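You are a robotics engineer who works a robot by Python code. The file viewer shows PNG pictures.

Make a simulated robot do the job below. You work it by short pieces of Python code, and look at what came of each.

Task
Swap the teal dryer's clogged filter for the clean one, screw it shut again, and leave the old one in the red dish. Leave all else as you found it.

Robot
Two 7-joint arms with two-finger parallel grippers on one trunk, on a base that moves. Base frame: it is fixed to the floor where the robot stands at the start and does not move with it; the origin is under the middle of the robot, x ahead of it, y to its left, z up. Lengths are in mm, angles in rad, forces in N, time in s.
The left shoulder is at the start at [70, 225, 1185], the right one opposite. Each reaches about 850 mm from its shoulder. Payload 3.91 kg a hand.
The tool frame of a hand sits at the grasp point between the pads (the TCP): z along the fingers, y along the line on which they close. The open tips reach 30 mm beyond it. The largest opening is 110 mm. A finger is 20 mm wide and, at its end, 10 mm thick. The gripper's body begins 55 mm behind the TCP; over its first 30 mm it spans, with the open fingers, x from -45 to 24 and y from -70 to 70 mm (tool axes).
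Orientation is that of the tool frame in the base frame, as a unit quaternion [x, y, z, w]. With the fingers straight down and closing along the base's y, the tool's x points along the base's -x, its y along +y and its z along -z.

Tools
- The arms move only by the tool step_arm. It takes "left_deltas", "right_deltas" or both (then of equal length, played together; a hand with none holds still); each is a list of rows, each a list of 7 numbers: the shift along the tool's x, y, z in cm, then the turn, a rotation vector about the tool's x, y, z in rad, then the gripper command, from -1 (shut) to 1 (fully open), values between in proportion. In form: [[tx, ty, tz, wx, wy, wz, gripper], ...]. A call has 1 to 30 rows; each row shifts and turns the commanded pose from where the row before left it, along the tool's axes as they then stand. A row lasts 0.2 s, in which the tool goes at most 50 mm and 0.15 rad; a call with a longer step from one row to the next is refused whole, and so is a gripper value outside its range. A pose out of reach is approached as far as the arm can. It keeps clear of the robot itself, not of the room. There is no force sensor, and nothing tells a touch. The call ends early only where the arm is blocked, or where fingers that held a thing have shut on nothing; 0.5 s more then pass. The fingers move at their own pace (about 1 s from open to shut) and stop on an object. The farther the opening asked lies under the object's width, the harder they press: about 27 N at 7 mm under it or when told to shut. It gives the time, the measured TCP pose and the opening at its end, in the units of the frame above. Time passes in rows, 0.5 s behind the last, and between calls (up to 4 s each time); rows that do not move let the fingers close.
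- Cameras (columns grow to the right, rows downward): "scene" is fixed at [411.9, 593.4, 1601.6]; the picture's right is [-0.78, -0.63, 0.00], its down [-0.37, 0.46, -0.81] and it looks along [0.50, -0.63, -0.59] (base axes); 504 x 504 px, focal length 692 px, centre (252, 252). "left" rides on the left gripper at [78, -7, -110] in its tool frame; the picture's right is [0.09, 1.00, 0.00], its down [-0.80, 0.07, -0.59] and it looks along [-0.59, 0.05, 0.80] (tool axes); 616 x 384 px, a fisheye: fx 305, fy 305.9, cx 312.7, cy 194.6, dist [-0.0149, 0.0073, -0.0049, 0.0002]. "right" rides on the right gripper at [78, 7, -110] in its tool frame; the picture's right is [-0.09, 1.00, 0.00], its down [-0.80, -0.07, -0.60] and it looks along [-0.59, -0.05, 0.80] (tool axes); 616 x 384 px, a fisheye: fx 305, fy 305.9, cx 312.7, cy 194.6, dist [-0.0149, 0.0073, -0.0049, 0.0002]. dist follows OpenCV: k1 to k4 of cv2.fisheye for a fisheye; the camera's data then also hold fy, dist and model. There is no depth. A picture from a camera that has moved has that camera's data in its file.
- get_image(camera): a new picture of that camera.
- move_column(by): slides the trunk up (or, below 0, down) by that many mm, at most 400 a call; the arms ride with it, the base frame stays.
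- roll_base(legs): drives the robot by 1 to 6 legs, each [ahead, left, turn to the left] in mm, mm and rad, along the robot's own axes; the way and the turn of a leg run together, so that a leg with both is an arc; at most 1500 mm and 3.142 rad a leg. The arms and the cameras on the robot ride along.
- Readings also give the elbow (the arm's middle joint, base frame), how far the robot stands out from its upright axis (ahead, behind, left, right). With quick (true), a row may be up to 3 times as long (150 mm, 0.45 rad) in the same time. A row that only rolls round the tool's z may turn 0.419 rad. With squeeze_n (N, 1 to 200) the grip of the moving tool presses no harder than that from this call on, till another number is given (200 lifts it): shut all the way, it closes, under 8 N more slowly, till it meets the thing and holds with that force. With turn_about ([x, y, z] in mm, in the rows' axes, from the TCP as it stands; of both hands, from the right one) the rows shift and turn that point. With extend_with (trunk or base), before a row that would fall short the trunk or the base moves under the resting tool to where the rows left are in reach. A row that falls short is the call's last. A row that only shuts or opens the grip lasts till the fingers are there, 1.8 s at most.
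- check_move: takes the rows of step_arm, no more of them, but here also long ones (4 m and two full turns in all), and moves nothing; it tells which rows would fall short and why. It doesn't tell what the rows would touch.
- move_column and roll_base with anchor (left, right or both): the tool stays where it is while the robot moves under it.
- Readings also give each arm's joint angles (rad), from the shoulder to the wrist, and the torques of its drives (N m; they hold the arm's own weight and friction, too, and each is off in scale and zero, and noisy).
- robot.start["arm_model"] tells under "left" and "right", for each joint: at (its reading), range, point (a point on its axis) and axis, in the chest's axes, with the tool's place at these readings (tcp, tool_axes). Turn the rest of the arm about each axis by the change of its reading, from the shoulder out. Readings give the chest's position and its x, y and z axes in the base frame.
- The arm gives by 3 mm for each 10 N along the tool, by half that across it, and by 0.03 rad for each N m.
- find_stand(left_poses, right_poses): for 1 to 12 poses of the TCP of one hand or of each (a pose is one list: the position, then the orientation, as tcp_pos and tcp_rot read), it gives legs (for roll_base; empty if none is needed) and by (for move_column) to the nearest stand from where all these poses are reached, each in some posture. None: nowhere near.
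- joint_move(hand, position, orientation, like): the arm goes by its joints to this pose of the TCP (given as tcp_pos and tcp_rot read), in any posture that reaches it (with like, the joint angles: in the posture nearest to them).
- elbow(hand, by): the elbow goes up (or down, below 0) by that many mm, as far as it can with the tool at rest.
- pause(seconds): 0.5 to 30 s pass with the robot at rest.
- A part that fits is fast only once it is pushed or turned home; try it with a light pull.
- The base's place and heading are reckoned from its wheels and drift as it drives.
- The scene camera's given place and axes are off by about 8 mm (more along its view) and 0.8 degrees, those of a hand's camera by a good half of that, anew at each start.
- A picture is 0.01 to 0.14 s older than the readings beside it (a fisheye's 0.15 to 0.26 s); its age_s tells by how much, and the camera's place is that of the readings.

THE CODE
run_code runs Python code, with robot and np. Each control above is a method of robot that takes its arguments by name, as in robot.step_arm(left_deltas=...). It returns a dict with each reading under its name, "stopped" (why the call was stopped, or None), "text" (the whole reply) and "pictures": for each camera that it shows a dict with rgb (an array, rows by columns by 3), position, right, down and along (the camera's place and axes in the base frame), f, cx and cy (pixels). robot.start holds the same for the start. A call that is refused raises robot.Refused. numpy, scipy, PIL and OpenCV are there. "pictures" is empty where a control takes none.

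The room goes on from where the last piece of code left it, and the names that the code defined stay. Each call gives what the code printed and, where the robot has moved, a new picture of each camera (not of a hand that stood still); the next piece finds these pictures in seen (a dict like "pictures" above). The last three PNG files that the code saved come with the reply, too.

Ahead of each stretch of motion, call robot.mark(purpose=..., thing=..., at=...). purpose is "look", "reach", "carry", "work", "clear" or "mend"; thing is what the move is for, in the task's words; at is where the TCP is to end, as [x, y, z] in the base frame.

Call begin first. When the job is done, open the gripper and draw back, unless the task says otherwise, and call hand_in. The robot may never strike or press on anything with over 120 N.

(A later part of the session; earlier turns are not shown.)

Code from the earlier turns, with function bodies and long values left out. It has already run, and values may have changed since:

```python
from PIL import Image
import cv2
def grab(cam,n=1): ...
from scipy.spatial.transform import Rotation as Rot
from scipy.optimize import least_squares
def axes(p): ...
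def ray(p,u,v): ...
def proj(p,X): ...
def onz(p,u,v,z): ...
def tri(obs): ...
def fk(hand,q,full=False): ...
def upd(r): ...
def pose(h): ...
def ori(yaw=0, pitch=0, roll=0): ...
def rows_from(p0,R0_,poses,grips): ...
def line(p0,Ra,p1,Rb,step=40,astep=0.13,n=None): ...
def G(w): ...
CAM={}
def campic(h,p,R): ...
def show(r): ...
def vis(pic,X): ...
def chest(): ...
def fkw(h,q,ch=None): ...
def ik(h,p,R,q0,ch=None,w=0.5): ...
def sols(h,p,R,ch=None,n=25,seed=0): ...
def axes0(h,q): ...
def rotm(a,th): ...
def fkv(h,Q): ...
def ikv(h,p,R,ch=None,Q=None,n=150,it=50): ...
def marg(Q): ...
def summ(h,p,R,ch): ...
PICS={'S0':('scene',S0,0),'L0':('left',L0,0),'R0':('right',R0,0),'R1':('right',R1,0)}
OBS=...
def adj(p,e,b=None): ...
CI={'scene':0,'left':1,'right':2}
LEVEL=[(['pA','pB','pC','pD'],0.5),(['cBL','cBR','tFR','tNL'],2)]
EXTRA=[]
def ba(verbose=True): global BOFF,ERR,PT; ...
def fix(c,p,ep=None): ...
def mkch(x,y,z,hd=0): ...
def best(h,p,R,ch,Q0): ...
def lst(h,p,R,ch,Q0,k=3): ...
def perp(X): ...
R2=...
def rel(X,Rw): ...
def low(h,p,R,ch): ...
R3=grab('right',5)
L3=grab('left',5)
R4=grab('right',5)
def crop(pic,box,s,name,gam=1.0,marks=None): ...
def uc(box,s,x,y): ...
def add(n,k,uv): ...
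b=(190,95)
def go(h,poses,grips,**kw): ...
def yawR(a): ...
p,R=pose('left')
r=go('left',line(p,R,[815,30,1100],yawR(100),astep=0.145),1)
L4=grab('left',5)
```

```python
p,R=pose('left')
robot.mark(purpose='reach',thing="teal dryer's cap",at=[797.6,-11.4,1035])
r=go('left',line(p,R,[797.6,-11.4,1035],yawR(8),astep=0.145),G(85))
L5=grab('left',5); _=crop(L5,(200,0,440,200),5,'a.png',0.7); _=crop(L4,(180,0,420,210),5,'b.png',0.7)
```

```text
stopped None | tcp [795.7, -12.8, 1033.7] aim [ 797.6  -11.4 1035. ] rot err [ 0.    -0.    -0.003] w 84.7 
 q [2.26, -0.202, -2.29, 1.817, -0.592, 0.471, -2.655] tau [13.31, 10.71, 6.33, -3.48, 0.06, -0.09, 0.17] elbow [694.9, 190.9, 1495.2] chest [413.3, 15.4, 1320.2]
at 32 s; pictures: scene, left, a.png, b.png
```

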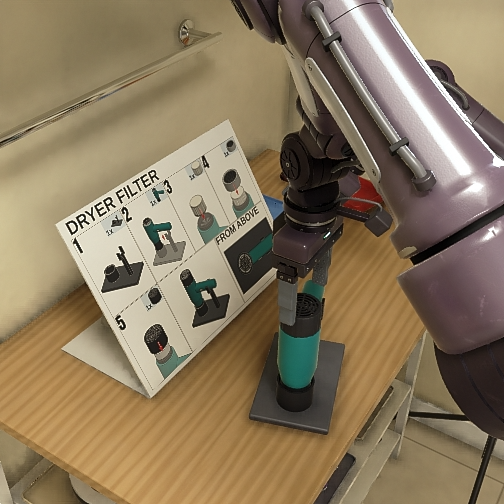

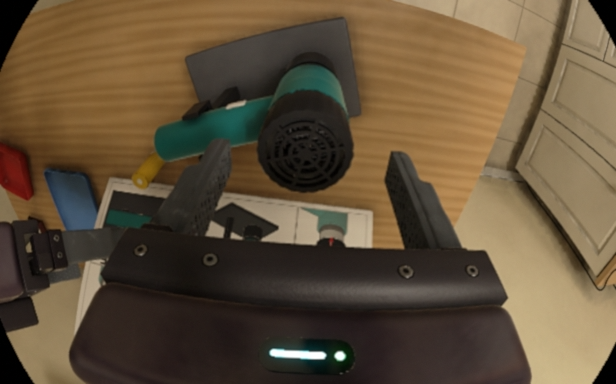

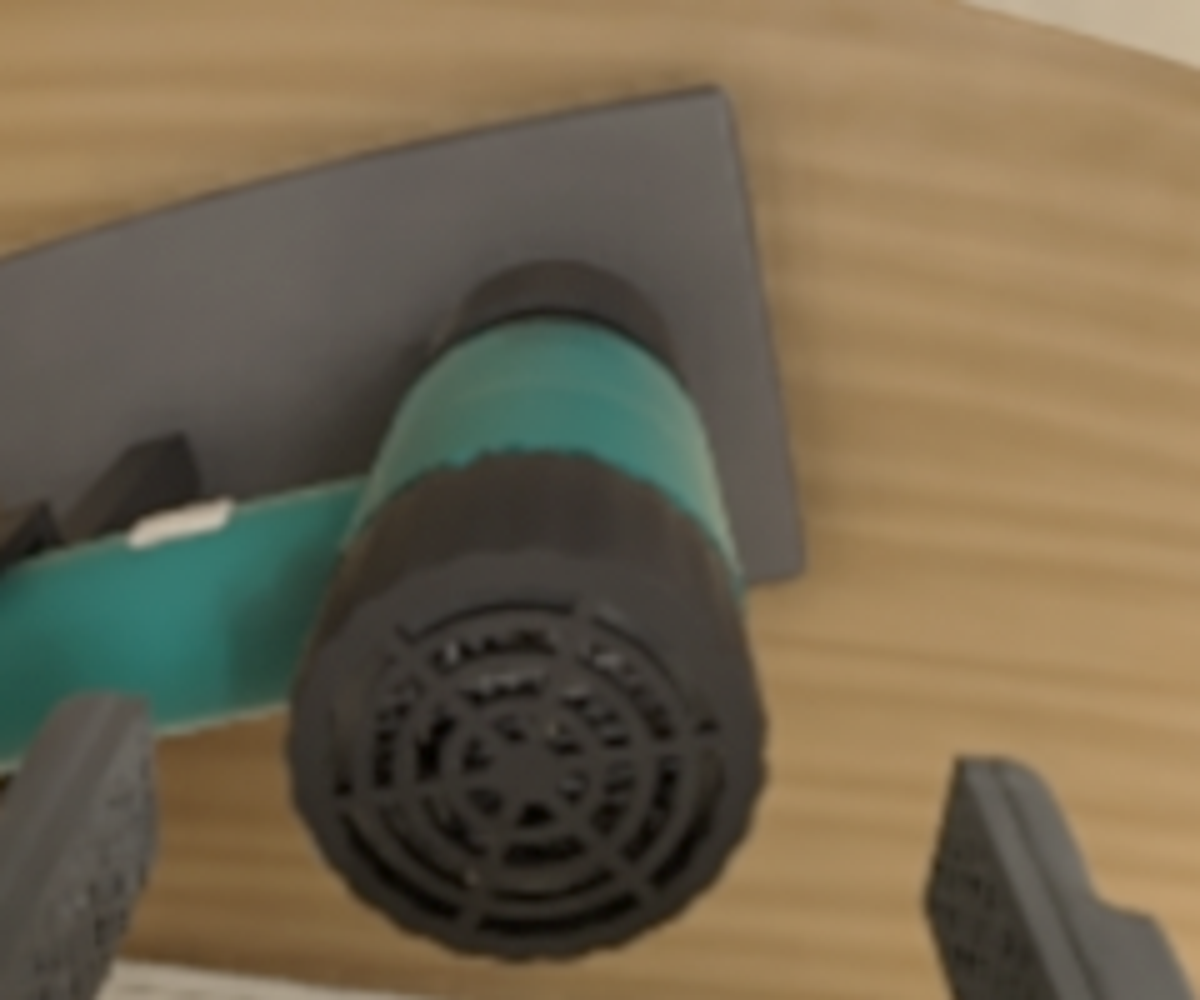

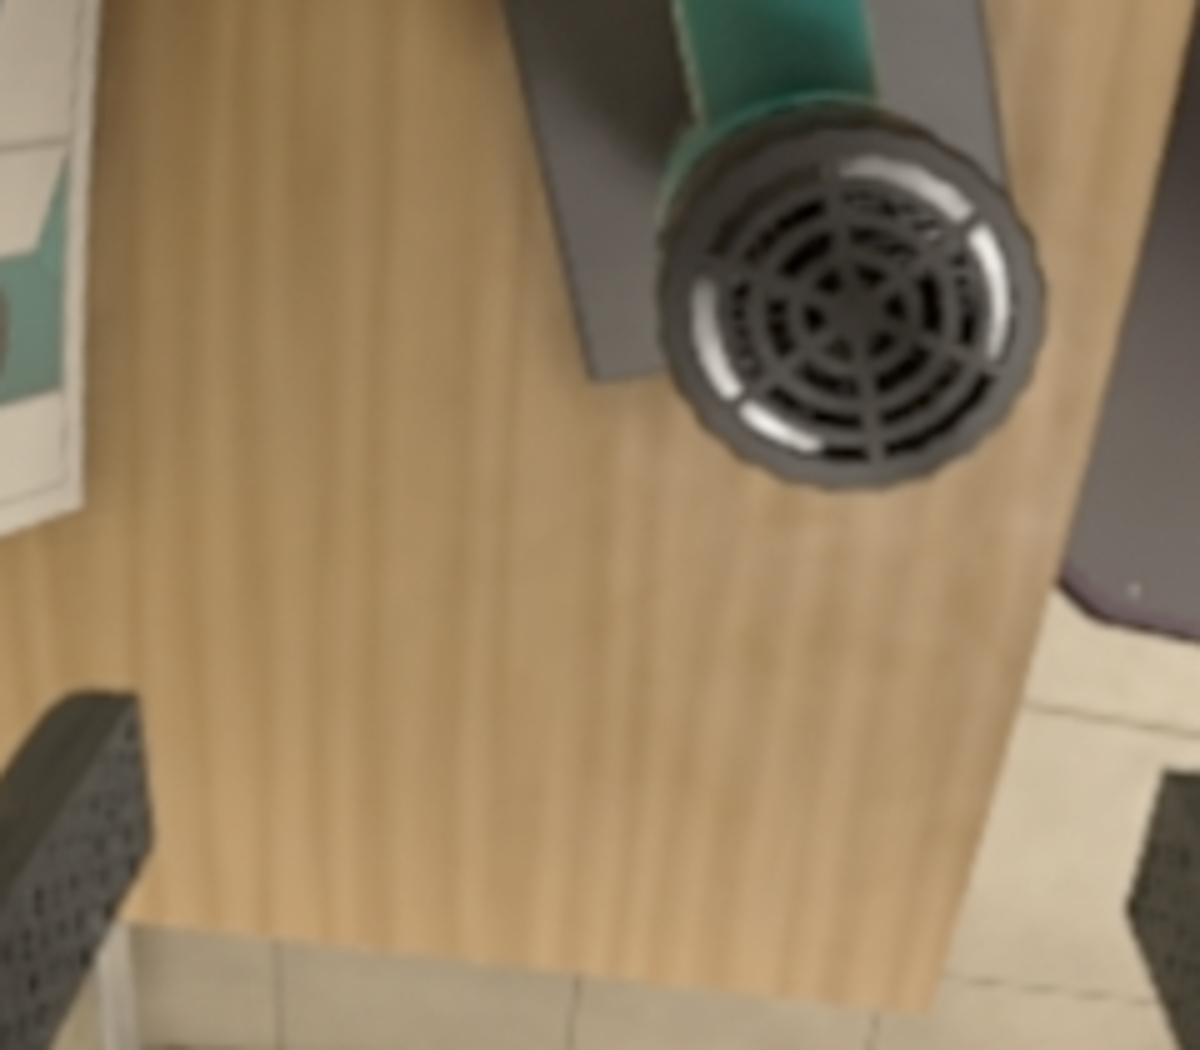

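```python
p,R=pose('left'); print(R.inv().apply(L5['position']-p),CAM['left'][0],Rot.from_matrix(R.inv().apply(axes(L5)).T@CAM['left'][1]).as_rotvec())
p,R=pose('right'); print(R.inv().apply(R4['position']-p),CAM['right'][0],Rot.from_matrix(R.inv().apply(axes(R4)).T@CAM['right'][1]).as_rotvec(),p)
PICS.update({'L4':('left',L4,1),'L5':('left',L5,1)})
for n_,xy in dict(pB=(727,90),pC=(806,578),cap=(528,773)).items(): add(n_,'L5',uc((200,0),5,*xy))
add('pA','L5',(185.3,58));add('tNL','L5',(526,48));add('yel','L5',(140,182));add('cBR','L5',(108.5,177.5));add('cBL','L5',(372,210))
for n_,xy in dict(pC=(592,383),cap=(853,310),cBL=(81,509),tNL=(930,1012)).items(): add(n_,'L4',uc((180,0),5,*xy))
TIPS={'left':[(84.7,[uc((200,0),5,*xy) for xy in((149,698),(155,832),(958,759),(924,905))]),(110.2,[uc((180,0),5,*xy) for xy in((136,693),(155,835),(1165,770),(1125,912))])]}
def tipres(h,e,verbose=False):
    pc=adj(campic(h,np.zeros(3),Rot.identity()),e); r=[]
    for w,uvs in TIPS[h]:
        X=np.array([onz(pc,*uv,30) for uv in uvs])
        if verbose: print(X)
        r+=[X[:,0].mean()/0.7,X[:,1].mean()/0.4,(X[2:,1].mean()-X[:2,1].mean()-w)/1.0]
    return np.array(r)
tipres('left',ERR[1],True)
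EXTRA[:]=[lambda E,X,pc:tipres('left',E[1])]
ba(); tipres('left',ERR[1],True)
_=crop(R2,(170,110,450,190),5,'a.png',0.7)
```

```text
[  77.105   -7.247 -110.6  ] [  77.9   -7.7 -112.7] [-0.003 -0.002  0.003]
[  79.3      7.434 -113.678] [  78.02     5.3   -110.144] [ 0.    -0.002 -0.001] [ 932.6 -191.7 1019.2]
[[ 10.46  -48.91   30.   ]
 [ -6.34  -49.288  30.   ]
 [ 10.28   38.445  30.   ]
 [ -8.779  38.536  30.   ]]
[[ 10.542 -61.846  30.   ]
 [ -7.492 -61.407  30.   ]
 [ 10.354  50.997  30.   ]
 [ -8.575  50.928  30.   ]]
cost 116.90246500843364
[[ 1.565  1.791 -4.418  0.003  0.007 -0.014]
 [ 6.002 -1.556 -1.524  0.009 -0.018  0.002]
 [-1.53  -2.414  1.286 -0.004  0.004  0.006]] [[-2.506  5.835 -0.014]]
pA [ 802.4 -164.9  802.7] [0.7 0.8 1.4] {'S0': [0.3, 0.2], 'R1': [0.2, -0.3], 'L0': [-0.1, -0.3], 'R3': [0.6, 0.3], 'L5': [-0.5, 0.7]}
pB [725.3   5.6 802.9] [0.5 0.5 1.4] {'S0': [-0.3, 0.2], 'R1': [-0.4, 0.1], 'R0': [0.1, -0.0], 'L3': [-0.4, -0.2], 'R3': [1.1, 0.3], 'L5': [-1.0, -0.3]}
pC [832.4  54.4 802.8] [0.5 0.4 1.4] {'S0': [0.0, 0.0], 'R1': [-0.5, -0.3], 'L0': [-0.3, 1.1], 'L3': [0.0, -2.0], 'L5': [0.5, -0.4], 'L4': [0.6, 0.1]}
pD [ 909.7 -116.7  802.9] [0.9 0.8 1.4] {'S0': [0.2, -0.2], 'R1': [0.3, -0.3], 'L3': [0.3, -0.4], 'R3': [0.4, -0.2]}
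cap [799.4 -14.1 990.9] [0.4 0.3 1. ] {'S0': [-0.3, -0.3], 'R1': [-0.7, 0.9], 'L3': [-1.0, -1.7], 'L5': [-0.2, -0.1], 'L4': [1.1, -0.0]}
yel [ 955.9 -206.9  853.9] [1.2 1.3 1.8] {'S0': [-0.0, 0.0], 'R1': [-0.4, -1.0], 'L3': [-0.0, 0.6], 'L5': [0.4, 0.8]}
cBL [972.6 120.2 798.9] [1.1 0.9 1.7] {'S0': [0.5, 0.2], 'R1': [0.5, 0.4], 'R4': [-1.3, -0.3], 'L5': [3.1, 1.6], 'L4': [0.6, -1.0]}
cBR [1008.7 -303.4  796.2] [1.7 2.  2.3] {'S0': [0.0, 0.1], 'R1': [-0.9, -1.0], 'L3': [0.2, 1.1], 'L5': [2.0, 1.7]}
cTR [1154.1 -287.1 1060.9] [2.4 1.8 1.3] {'S0': [0.1, -0.2], 'R1': [-0.1, -0.1], 'R2': [0.3, -0.3]}
lab [1192.3 -564.2  816.7] [3.5 3.6 2.3] {'S0': [0.3, -0.0], 'R1': [0.5, 0.6], 'L0': [0.3, 0.1], 'R2': [-0.7, -0.1]}
tFR [1331.6 -652.2  795.6] [4.5 4.6 2.7] {'S0': [-0.3, -0.2], 'R1': [0.3, 0.5], 'L0': [-0.7, -1.3]}
tNL [671.7 241.9 793.5] [0.8 1.  1.8] {'L0': [-0.7, 0.3], 'R0': [-0.5, 0.3], 'L3': [-0.9, -0.4], 'L5': [-0.1, -3.5], 'L4': [-0.4, 1.4]}
dish [1042.2 -582.7  817.3] [3.6 4.4 3.3] {'S0': [0.0, 0.1], 'R1': [-0.1, 0.1]}
tray [1022.3 -465.1  806. ] [3.  3.3 2.9] {'S0': [-0.4, -0.1], 'R1': [0.2, 0.1], 'L0': [-0.8, -0.6]}
fil [1203.  -389.5  829.3] [5.1 2.8 2.7] {'R4': [-1.4, -0.3], 'R1': [0.9, 0.8], 'R2': [1.1, -0.2]}
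[[  9.658 -43.265  30.   ]
 [ -6.988 -43.635  30.   ]
 [  9.617  43.451  30.   ]
 [ -9.199  43.479  30.   ]]
[[  9.719 -56.158  30.   ]
 [ -8.156 -55.703  30.   ]
 [  9.71   55.862  30.   ]
 [ -8.968  55.722  30.   ]]
at 32 s; pictures: a.png
```

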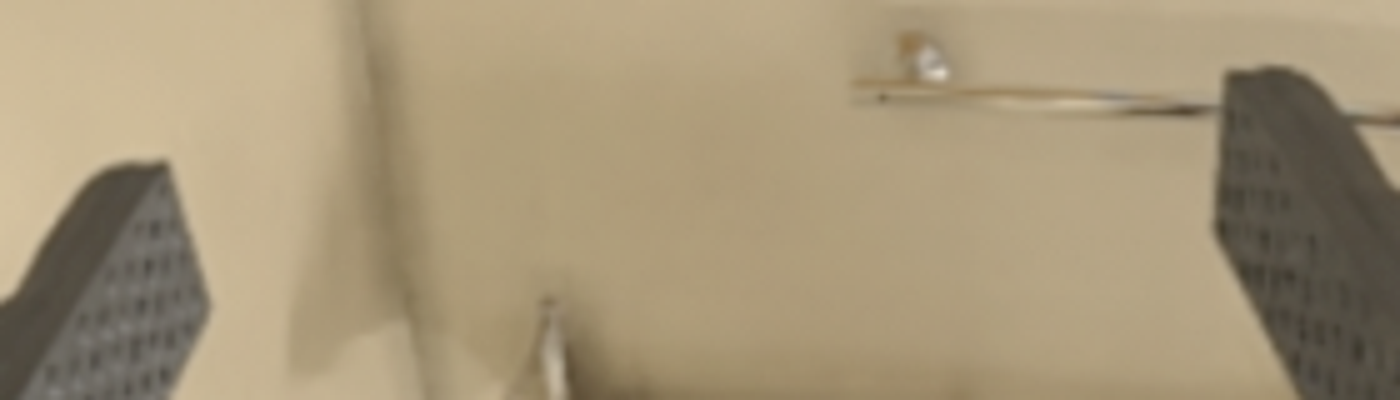

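```python
def orth(a):
    u,s,vt=np.linalg.svd(a); return u@vt
p,R=pose('left'); CAM['left']=(np.array([77.8,-7.2,-110.3]),orth(CAM['left'][1]+R.inv().apply(axes(L5))))
p,R=pose('right'); CAM['right']=(np.array([78.2,6.8,-110.3]),orth(CAM['right'][1]+R.inv().apply(axes(R4))))
TIPS['right']=[(109.8,[uc((170,110),5,*xy) for xy in((168,160),(211,305),(1226,71),(1214,230))])]
from scipy.sparse import lil_matrix
def ba(verbose=True):
    global ERR,PT,BOFF,PN
    names=list(OBS); X0=[tri([(PICS[k][1],*uv) for k,uv in OBS[n].items()])[0] for n in names]
    last=max(v[2] for v in PICS.values()); hp=[k for k,v in PICS.items() if v[0]!='scene']
    sig=np.r_[[5,5,9,.009,.009,.009],[3,3,4,.006,.006,.006]*2]; o1=18+3*last; o2=o1+6*len(hp)
    def unpack(x):
        E=x[:18].reshape(3,6); Bo=x[18:o1].reshape(-1,3); N=dict(zip(hp,x[o1:o2].reshape(-1,6))); X=dict(zip(names,x[o2:].reshape(-1,3)))
        pc={k:adj(p,E[CI[c]]+N.get(k,0),Bo[ep] if ep<last else None) for k,(c,p,ep) in PICS.items()}
        return E,Bo,N,X,pc
    byp={k:[(n,OBS[n][k]) for n in names if k in OBS[n]] for k in PICS}
    def f(x):
        E,Bo,N,X,pc=unpack(x); r=[x[:18]/sig,(Bo/[10,10,.015]).ravel(),(x[o1:o2].reshape(-1,6)/[1.2,1.2,1.2,.002,.002,.002]).ravel()]
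        for k,l in byp.items():
            if l: r.append(((proj(pc[k],[X[n] for n,_ in l])-[uv for _,uv in l])/0.5).ravel())
        for g,s in LEVEL:
            z=np.array([X[n][2] for n in g]); r.append((z-z.mean())/s)
        for ex in EXTRA: r.append(ex(E,X,pc))
        return np.concatenate(r)
    s=least_squares(f,np.r_[np.zeros(o2),np.ravel(X0)],x_scale='jac',loss='soft_l1',f_scale=2,max_nfev=15)
    ERR,BOFF,PN,PT,pc=unpack(s.x); globals()['PC']=pc
    sd=np.sqrt(np.diag(np.linalg.inv(s.jac.T@s.jac)))[o2:].reshape(-1,3)
    if verbose:
        print('cost',s.cost); print(ERR,BOFF)
        for n,d in zip(names,sd): print(n,PT[n].round(1),d.round(1),{k:(proj(pc[k],PT[n])[0]-uv).round(1).tolist() for k,uv in OBS[n].items()})
        print(PN)
EXTRA[:]=[lambda E,X,pc:tipres('left',E[1]),lambda E,X,pc:tipres('right',E[2])]
ba(); tipres('left',ERR[1],True); tipres('right',ERR[2],True)
def toolcam(h): return adj(campic(h,np.zeros(3),Rot.identity()),ERR[CI[h]])
for d in(42,44): print(onz(toolcam('left'),*OBS['cap']['L5'],d))
```

```text
cost 60.09206433411478
[[ 4.166  3.015  0.997  0.005  0.004 -0.017]
 [ 4.102 -1.121 -2.403  0.004 -0.012  0.002]
 [ 0.875  3.621  4.164 -0.001  0.007  0.002]] [[-0.41   1.113 -0.006]]
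pA [ 805.2 -162.2  809.2] [1.2 1.3 1.7] {'S0': [-0.0, 0.1], 'R1': [0.4, -0.0], 'L0': [0.1, -0.0], 'R3': [0.0, 0.2], 'L5': [-0.4, -0.0]}
pB [726.5   5.6 809.2] [1.  1.1 1.7] {'S0': [-0.4, 0.2], 'R1': [-0.2, 0.1], 'R0': [0.2, -0.3], 'L3': [0.2, 0.3], 'R3': [0.2, 0.2], 'L5': [-0.3, 0.0]}
pC [831.4  55.1 809.3] [1.  1.  1.7] {'S0': [0.2, -0.0], 'R1': [-0.2, -0.1], 'L0': [0.0, 0.4], 'L3': [0.2, -0.7], 'L5': [0.3, -0.5], 'L4': [0.0, 0.2]}
pD [ 910.2 -113.2  809.4] [1.3 1.2 1.7] {'S0': [0.2, -0.2], 'R1': [0.6, -0.1], 'L3': [0.1, -0.3], 'R3': [-0.0, -0.4]}
cap [799.8 -13.4 994.3] [0.9 0.9 1.2] {'S0': [0.0, -0.1], 'R1': [-0.4, 0.0], 'L3': [-0.3, -0.4], 'L5': [-0.0, 0.1], 'L4': [0.4, 0.1]}
yel [ 957.  -201.   860.9] [1.6 1.6 1.9] {'S0': [-0.3, -0.2], 'R1': [0.1, -0.4], 'L3': [-0.2, 0.2], 'L5': [-0.1, 0.1]}
cBL [970.6 120.9 803.3] [1.3 1.3 1.9] {'S0': [0.4, 0.3], 'R1': [0.3, 0.1], 'R4': [-0.1, -0.1], 'L5': [0.7, 0.8], 'L4': [-0.1, -0.9]}
cBR [1010.3 -296.4  803.8] [2.1 2.2 2.2] {'S0': [-0.0, -0.1], 'R1': [-0.6, -0.5], 'L3': [0.0, 0.2], 'L5': [0.9, 0.2]}
cTR [1155.3 -279.8 1063.6] [3.  2.2 1.6] {'S0': [0.0, -0.1], 'R1': [-0.3, -0.2], 'R2': [0.4, -0.1]}
lab [1197.4 -556.4  820.9] [4.5 4.1 2.9] {'S0': [0.4, 0.1], 'R1': [0.2, 0.4], 'L0': [0.6, 0.3], 'R2': [-0.4, -0.1]}
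tFR [1335.  -640.   801.6] [5.3 4.9 2.9] {'S0': [-0.1, -0.1], 'R1': [0.1, 0.7], 'L0': [-0.4, -1.0]}
tNL [672.  239.3 799.7] [1.4 1.5 2. ] {'L0': [-0.2, 0.1], 'R0': [-0.3, 0.3], 'L3': [-0.4, 0.4], 'L5': [-0.1, -0.5], 'L4': [-0.7, 0.4]}
dish [1047.7 -574.3  823.2] [4.2 4.6 3.5] {'S0': [0.0, 0.1], 'R1': [-0.1, 0.1]}
tray [1026.4 -458.1  811.6] [3.5 3.4 3. ] {'S0': [-0.3, -0.0], 'R1': [0.2, 0.0], 'L0': [-0.7, -0.3]}
fil [1206.7 -384.9  832.7] [6.3 3.  3.4] {'R4': [-0.2, -0.2], 'R1': [-0.1, 0.3], 'R2': [0.3, -0.1]}
{'L0': array([-1.233,  0.23 , -0.081,  0.   , -0.003,  0.002]), 'R0': array([ 0.119, -0.   ,  0.234,  0.   , -0.   ,  0.   ]), 'R1': array([-0.247, -0.192,  0.181, -0.001,  0.   , -0.001]), 'R2': array([ 0.64 , -0.363, -0.537,  0.001,  0.001,  0.   ]), 'R3': array([ 0.704,  0.542,  0.133, -0.001,  0.001,  0.001]), 'L3': array([-0.883, -1.725, -0.506,  0.001, -0.001, -0.   ]), 'R4': array([-0.89 , -1.163, -0.574,  0.001, -0.002, -0.   ]), 'L4': array([ 0.938,  0.083, -0.26 ,  0.   , -0.002,  0.003]), 'L5': array([ 0.51 ,  0.593, -1.351, -0.001,  0.007, -0.016])}
[[  9.191 -43.074  30.   ]
 [ -7.369 -43.416  30.   ]
 [  9.115  43.064  30.   ]
 [ -9.686  43.189  30.   ]]
[[  9.256 -55.818  30.   ]
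 [ -8.516 -55.353  30.   ]
 [  9.202  55.451  30.   ]
 [ -9.472  55.419  30.   ]]
[[  9.913 -55.216  30.   ]
 [ -8.308 -55.14   30.   ]
 [  9.919  55.183  30.   ]
 [ -8.893  55.331  30.   ]]
[-3.62  -2.437 42.   ]
[-4.715 -2.426 44.   ]
at 32 s; pictures: none, as the robot has not moved
```

```python
r=robot.get_image(camera='left'); print(r['text'])
L5b=grab('left',5)
def flow(a,b,pts):
    g=lambda p:cv2.cvtColor(p['rgb'],cv2.COLOR_RGB2GRAY)
    o,st,_=cv2.calcOpticalFlowPyrLK(g(a),g(b),np.float32(pts).reshape(-1,1,2),None,winSize=(21,21),maxLevel=2); return o.reshape(-1,2)-np.array(pts)
pts=[OBS[n]['L5'] for n in OBS if 'L5' in OBS[n]]
print(flow(L5,L5b,pts)); print(L5['position'],L5b['position'],Rot.from_matrix(axes(L5).T@axes(L5b)).as_rotvec())
```

```text
taken
[[ 0.094 -0.013]
 [-0.122  0.072]
 [-0.125 -0.05 ]
 [-0.015  0.005]
 [ 0.018 -0.021]
 [ 0.012 -0.037]
 [-0.033 -0.035]
 [-0.001  0.003]]
[ 720.4  -30.9 1144.3] [ 720.4  -30.9 1144.3] [ 0. -0. -0.]
at 32 s; pictures: none, as the robot has not moved
```

```python
def cyl_z(pc,u,v,c,r):
    d=ray(pc,u,v); o=pc['position'][:2]-c; a=d[:2]@d[:2]; b=o@d[:2]; t=(-b-np.sqrt(max(b*b-a*(o@o-r*r),0)))/a; return pc['position'][2]+t*d[2]
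c=PT['cap'][:2]
print('cap bottom',cyl_z(PC['R2'],*uc((420,0),8,825,573),c,28),'top',cyl_z(PC['R2'],*uc((420,0),8,820,778),c,28),cyl_z(PC['L5'],*uc((200,0),5,545,448),c,28))
CMD={'left':(np.array([796.3,-12.0,1034.6]),yawR(8)),'right':(np.array([931,-192.3,1020.]),pose('right')[1])}
def go(h,poses,grips,check=True,**kw):
    p,R=CMD[h]
    if np.isscalar(grips): grips=[grips]*len(poses)
    rows=np.round(rows_from(p,R,poses,grips),6).tolist()
    if check:
        c=robot.check_move(**{h+'_deltas':rows})['text']
        if 'every row' not in c: print(c); return None
    r=upd(robot.step_arm(**{h+'_deltas':rows},**kw))
    CMD[h]=(np.array(poses[-1][0],float),poses[-1][1]) if not r['stopped'] else pose(h)
    print('stopped',r['stopped'],'| tcp',r[h+'_tcp_pos'],'err',np.round(r[h+'_tcp_pos']-np.array(poses[-1][0]),1),'rot err',(poses[-1][1].inv()*pose(h)[1]).as_rotvec().round(3),'w',r[h+'_gripper_width'],'\n q',r[h+'_joint angles'],'tau',r[h+'_joint torques'],'elbow',r[h+'_elbow'],'chest',r['chest position'])
    return r
p,R=CMD['left']; AX=np.array([799.6,-13.8])
robot.mark(purpose='reach',thing="teal dryer's cap",at=[*map(float,AX),997])
ps=[(np.r_[AX,z],R) for z in(1024,1008,997,997)]
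r=go('left',ps,G(75))
L6=grab('left',5); _=crop(L6,(190,60,430,260),5,'a.png',0.7)
R5=grab('right',4); _=crop(R5,(480,0,616,200),5,'b.png',0.7)
S3=grab('scene',4); _=crop(S3,(240,250,360,440),5,'c.png',0.7)
```

```text
cap bottom 962.7386303947279 top 995.7353347683296 958.789311798539
stopped None | tcp [799.9, -14.0, 997.3] err [ 0.3 -0.2  0.3] rot err [ 0.004 -0.002 -0.003] w 75.1 
 q [2.133, -0.222, -2.313, 1.758, -0.628, 0.391, -2.698] tau [14.03, 8.45, 7.22, -2.73, 0.13, -0.27, 0.14] elbow [716.2, 189.3, 1461.9] chest [413.3, 15.6, 1319.8]
at 33 s; pictures: scene, left, a.png, b.png, c.png
```

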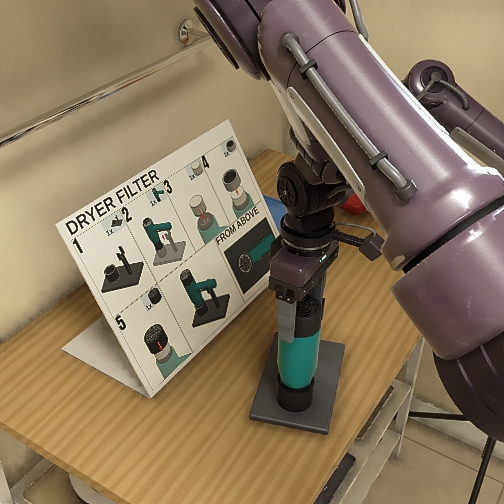

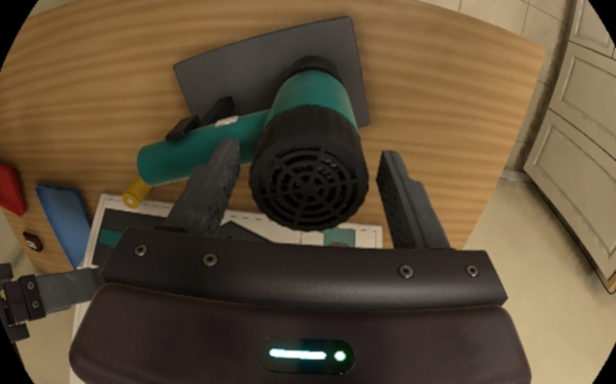

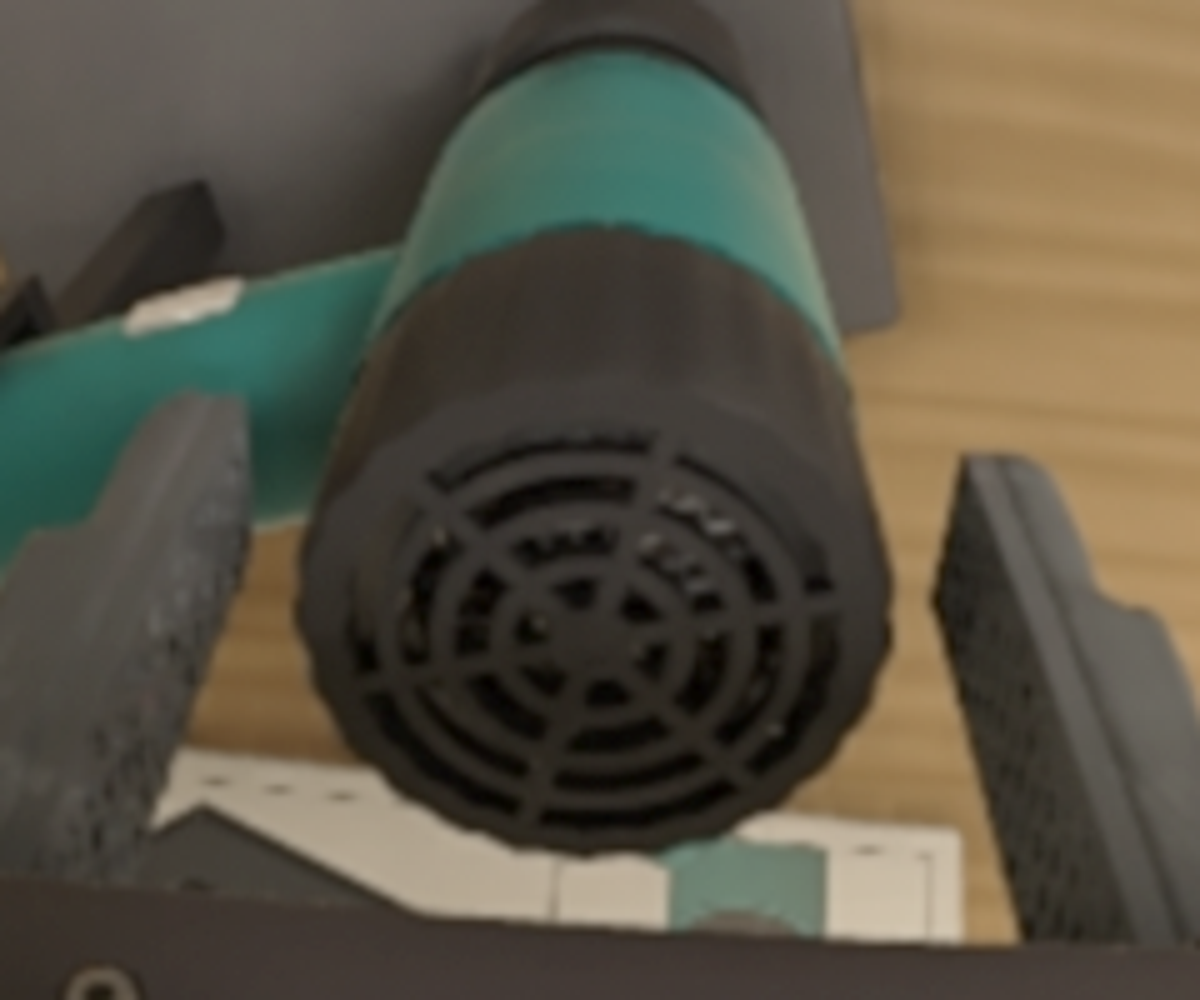

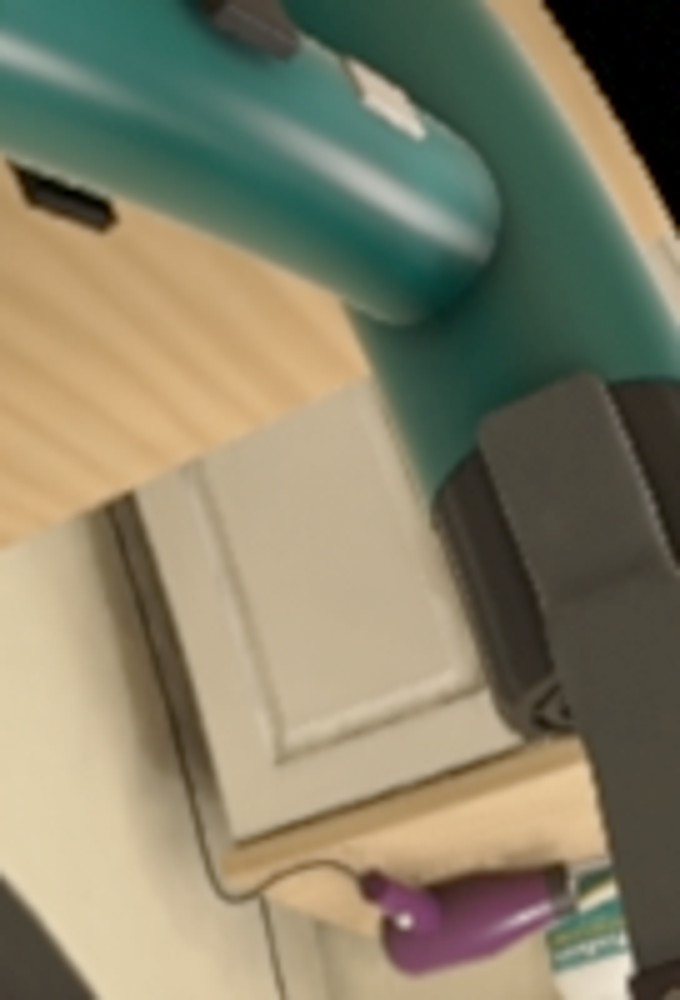

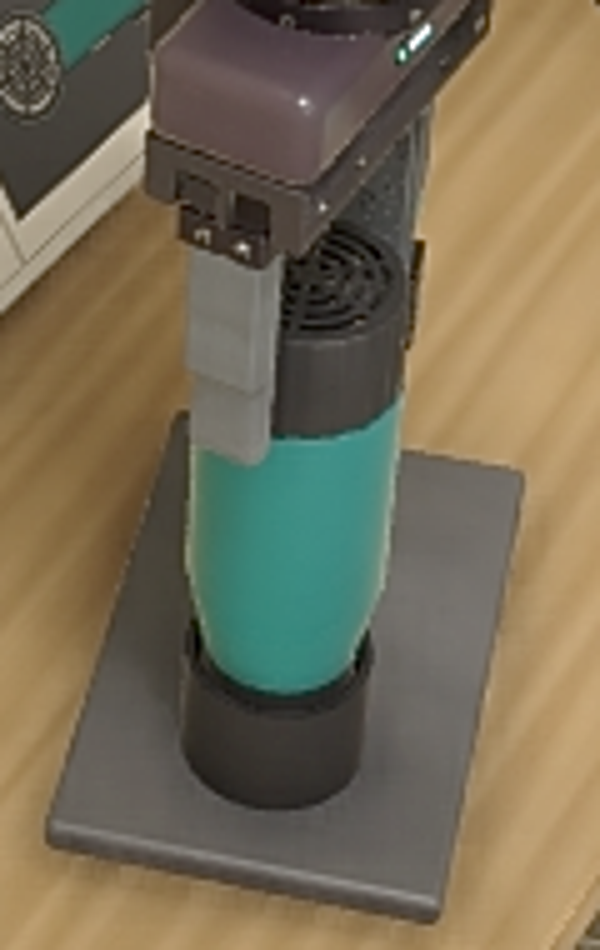

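```python
tc=toolcam('left'); b=(190,60)
for d in(1,3,5):
    C=onz(tc,*uc(b,5,592,640),d); e1=onz(tc,*uc(b,5,298,590),d); e2=onz(tc,*uc(b,5,891,625),d); e3=onz(tc,*uc(b,5,575,855),d)
    print(d,C,[np.linalg.norm(e-C).round(1) for e in(e1,e2,e3)],'bottom',cyl_z(tc,*uc(b,5,615,223),C[:2],np.linalg.norm(e1-C)))
    d2=d+37.6; C=onz(tc,*OBS['cap']['L5'],d2); print('   L5',C,[np.linalg.norm(onz(tc,*uc((200,0),5,*xy),d2)-C).round(1) for xy in((287,740),(768,765),(515,962))])
```

```text
1 [ 1.921 -0.288  1.   ] [np.float64(26.8), np.float64(27.0), np.float64(26.4)] bottom 36.568428254310874
   L5 [-1.758 -2.457 38.6  ] [np.float64(27.3), np.float64(26.9), np.float64(26.1)]
3 [ 0.525 -0.234  3.   ] [np.float64(27.3), np.float64(27.5), np.float64(26.9)] bottom 39.20040400050161
   L5 [-2.853 -2.445 40.6  ] [np.float64(27.7), np.float64(27.3), np.float64(26.4)]
5 [-0.871 -0.18   5.   ] [np.float64(27.8), np.float64(28.0), np.float64(27.3)] bottom 41.83237974669251
   L5 [-3.948 -2.434 42.6  ] [np.float64(28.1), np.float64(27.6), np.float64(26.8)]
at 33 s; pictures: none, as the robot has not moved
```

```python
robot.mark(purpose='work',thing="teal dryer's cap (unscrew)",at=[*map(float,AX),997])
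p,R=CMD['left']
ps=[(p,R),(p,R)]+[(p,yawR(8+a)) for a in(5,11,18,25)]
r=go('left',ps,-1)
L7=grab('left',4); S4=grab('scene',4)
print(flow(S3,S4,[OBS[n]['S0'] for n in('pA','pB','pC')]))
_=crop(L7,(120,0,440,260),4,'a.png',0.7); _=crop(S4,(240,250,360,440),5,'c.png',0.7)
```

```text
stopped None | tcp [801.3, -14.2, 997.9] err [ 1.7 -0.4  0.9] rot err [-0.002 -0.001 -0.004] w 55.7 
 q [2.033, -0.15, -2.218, 1.733, -0.796, 0.342, -2.354] tau [14.08, 8.45, 8.75, -3.25, -0.14, -0.34, 0.18] elbow [728.4, 211.1, 1438.8] chest [412.5, 15.3, 1319.6]
[[-0.158  0.136]
 [-0.238 -0.116]
 [ 0.061  0.024]]
at 35 s; pictures: scene, left, a.png, c.png
```

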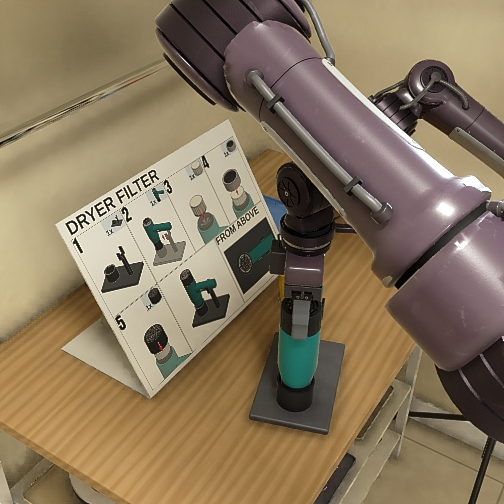

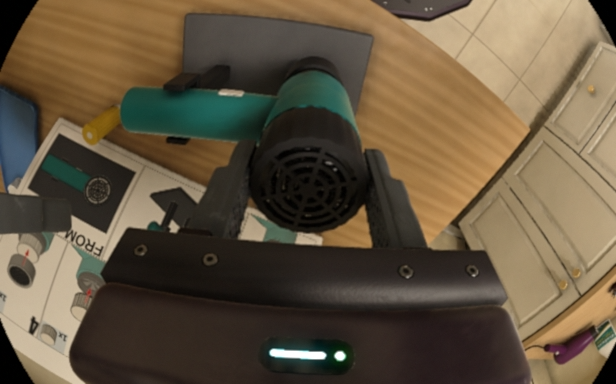

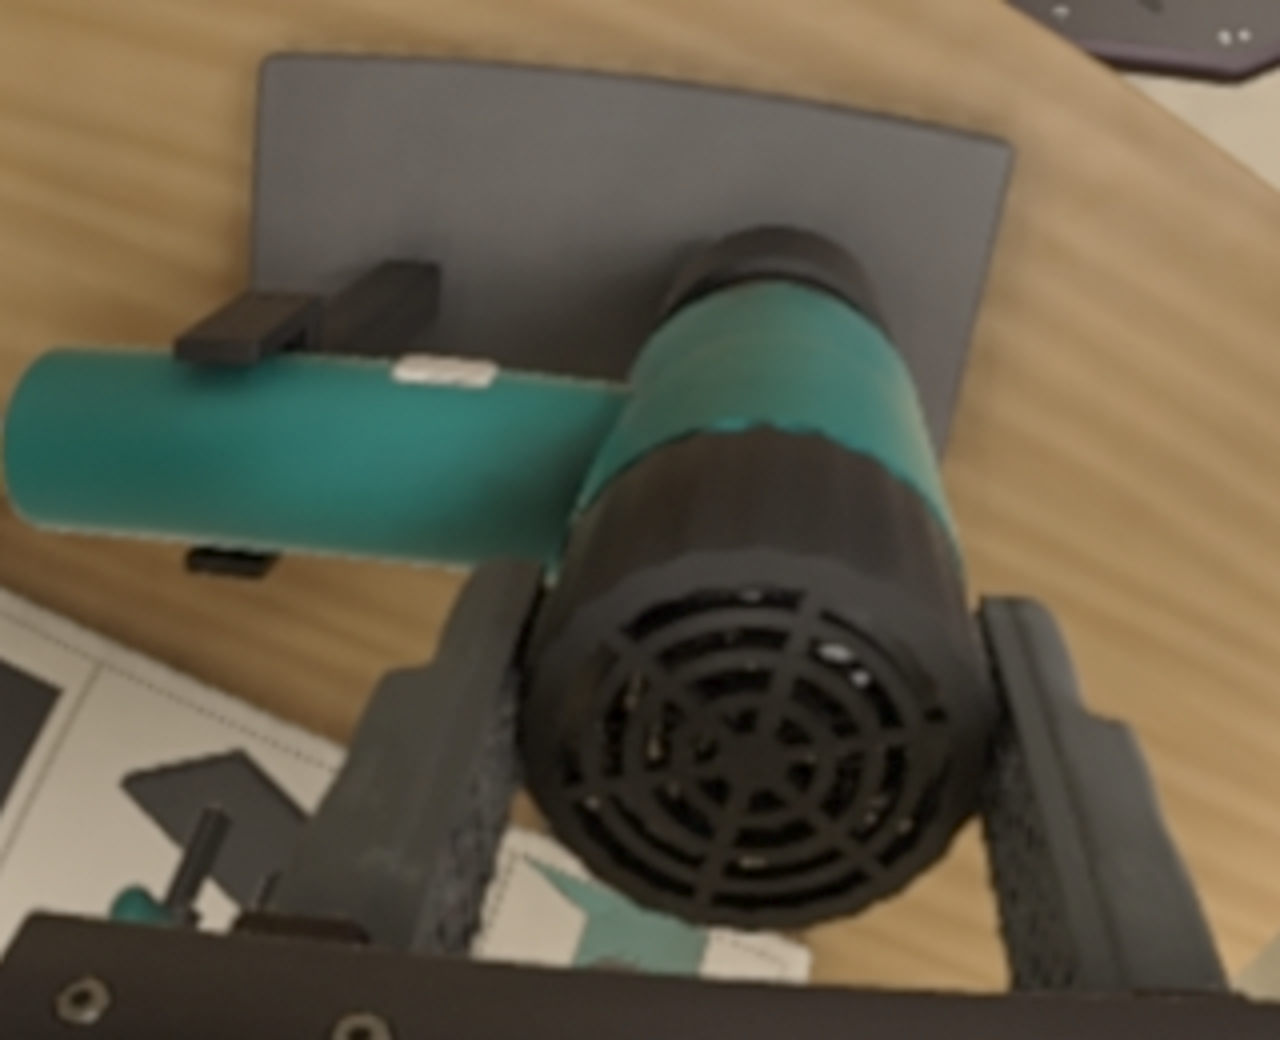

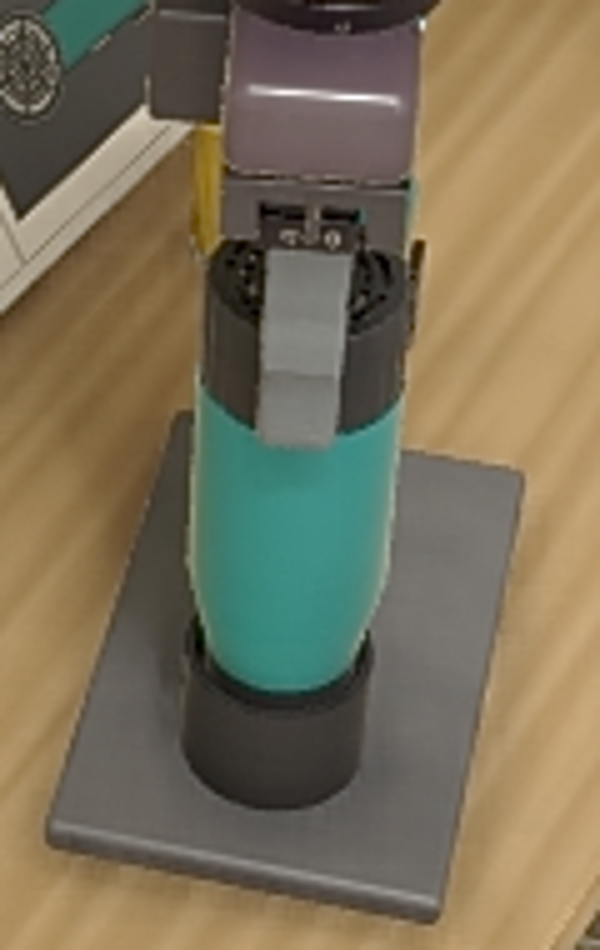

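```python
YAW=33.
def screw(da,dz,grip=-1,**kw):
    global YAW
    p,R=CMD['left']; n=int(np.ceil(abs(np.radians(da))/0.147))
    ps=[(p+[0,0,dz*i/n],yawR(YAW+da*i/n)) for i in range(1,n+1)]
    r=go('left',ps,grip,**kw)
    if r is not None: YAW+=da
    return r
def views(tag=None):
    global VL,VR,VS
    VL=grab('left',4);VR=grab('right',4);VS=grab('scene',4)
    crop(VL,(190,40,430,250),5,'a.png',0.7)
    a=crop(VR,(480,0,616,190),5,None,0.7);b=crop(VS,(240,250,360,440),5,None,0.7)
    Image.fromarray(np.hstack([a,b])).save('b.png')
r=screw(200,1.8); views()
```

```text
stopped None | tcp [800.8, -13.7, 999.7] err [1.2 0.1 0.9] rot err [-0.    -0.    -0.004] w 55.7 
 q [1.71, 0.005, -1.892, 1.663, -1.237, 0.105, 0.922] tau [15.93, 2.6, 14.52, -1.39, 0.4, -0.66, 0.12] elbow [753.8, 257.0, 1355.4] chest [412.7, 15.4, 1319.9]
at 40 s; pictures: scene, left, a.png, b.png
```

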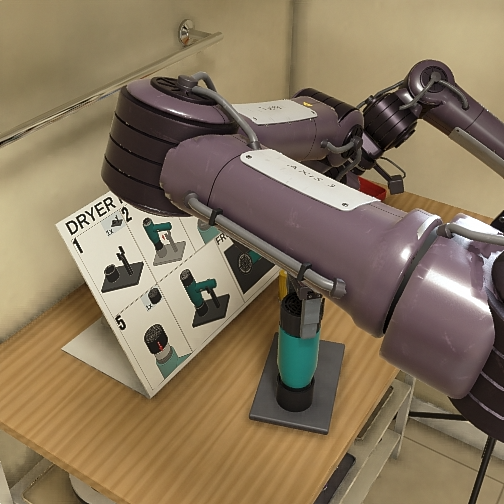

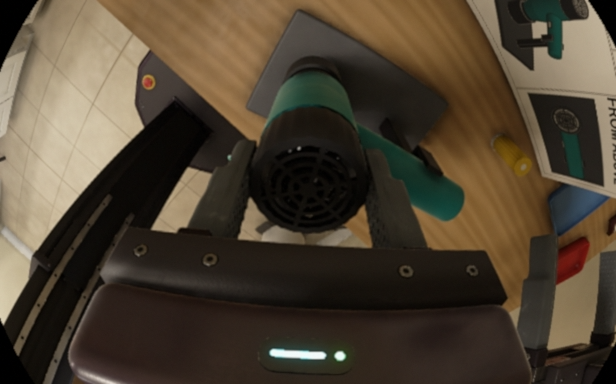

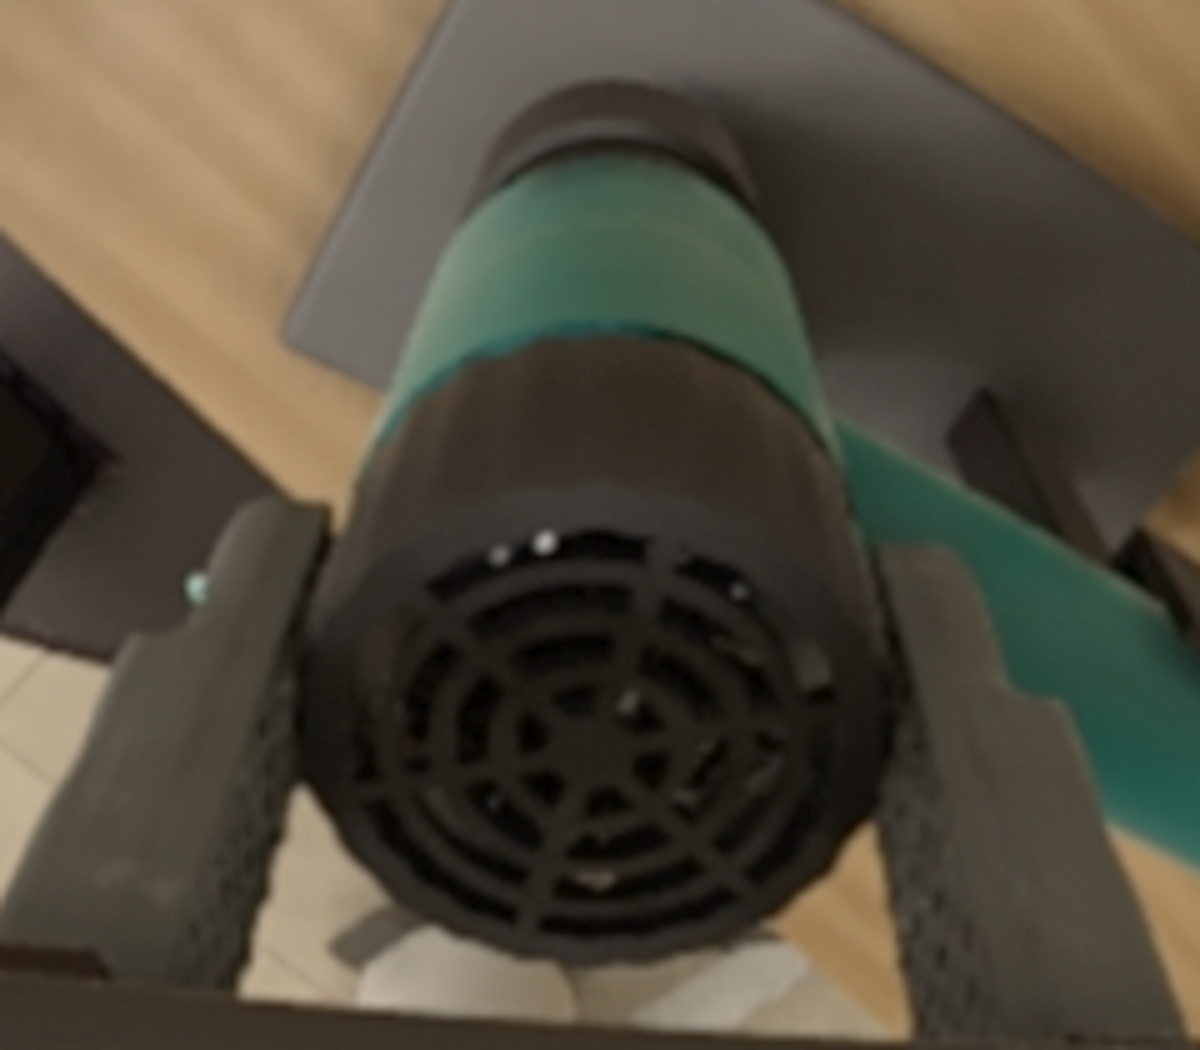

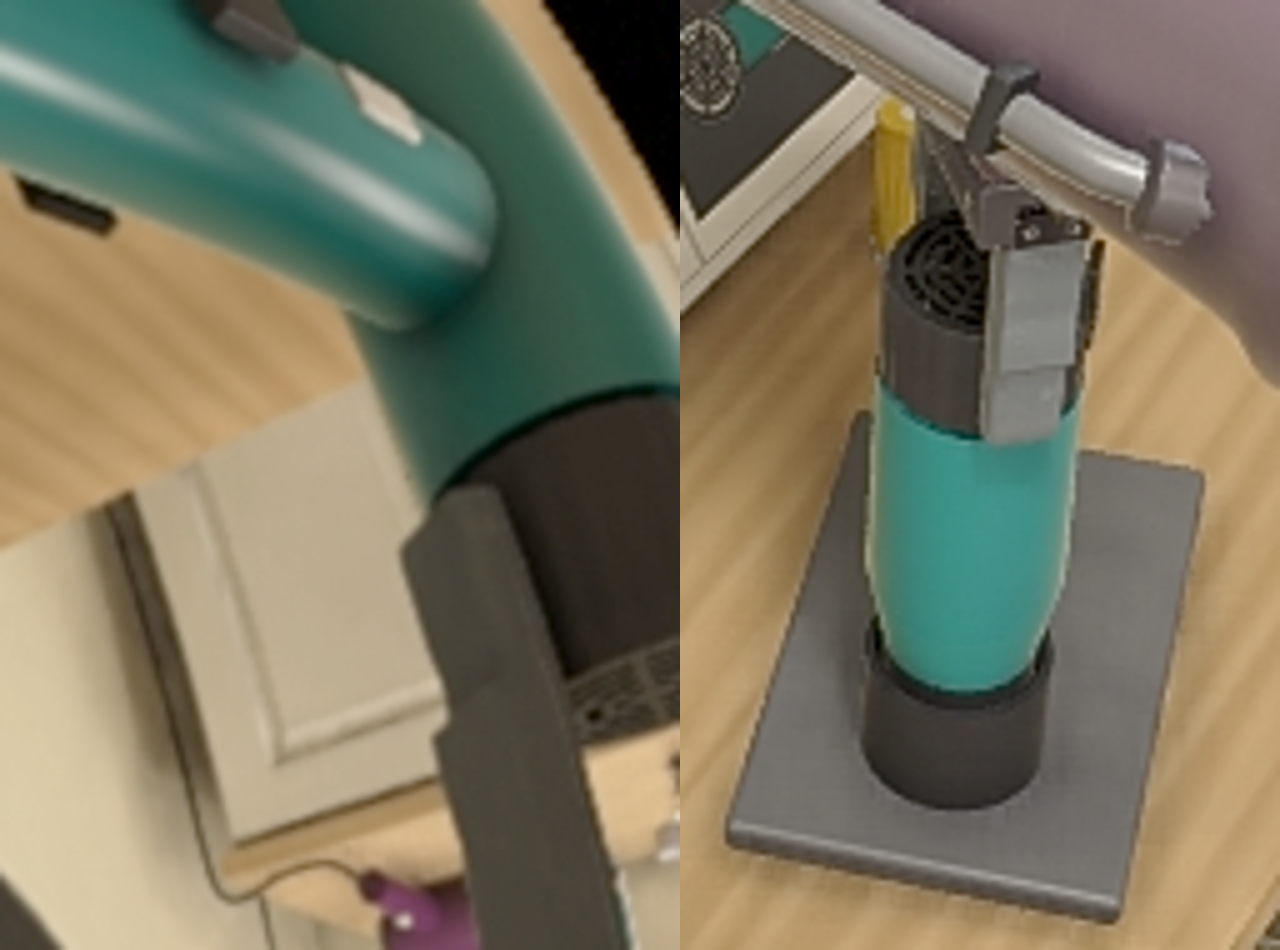

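```python
VR1=VR
r=screw(110,4.0); views()
print('switch flow',flow(R5,VR1,[(557,19)]),flow(R5,VR,[(557,19)]))
```

```text
stopped None | tcp [799.1, -14.5, 1002.5] err [-0.5 -0.7 -0.3] rot err [ 0.003 -0.005 -0.006] w 55.7 
 q [1.688, 0.023, -1.857, 1.667, -1.272, 0.084, 2.831] tau [16.33, 2.76, 13.79, -1.09, 0.06, -0.14, 0.08] elbow [754.7, 259.3, 1348.3] chest [413.1, 15.2, 1318.2]
switch flow [[-0.568  1.353]] [[0.906 3.902]]
at 43 s; pictures: scene, left, a.png, b.png
```

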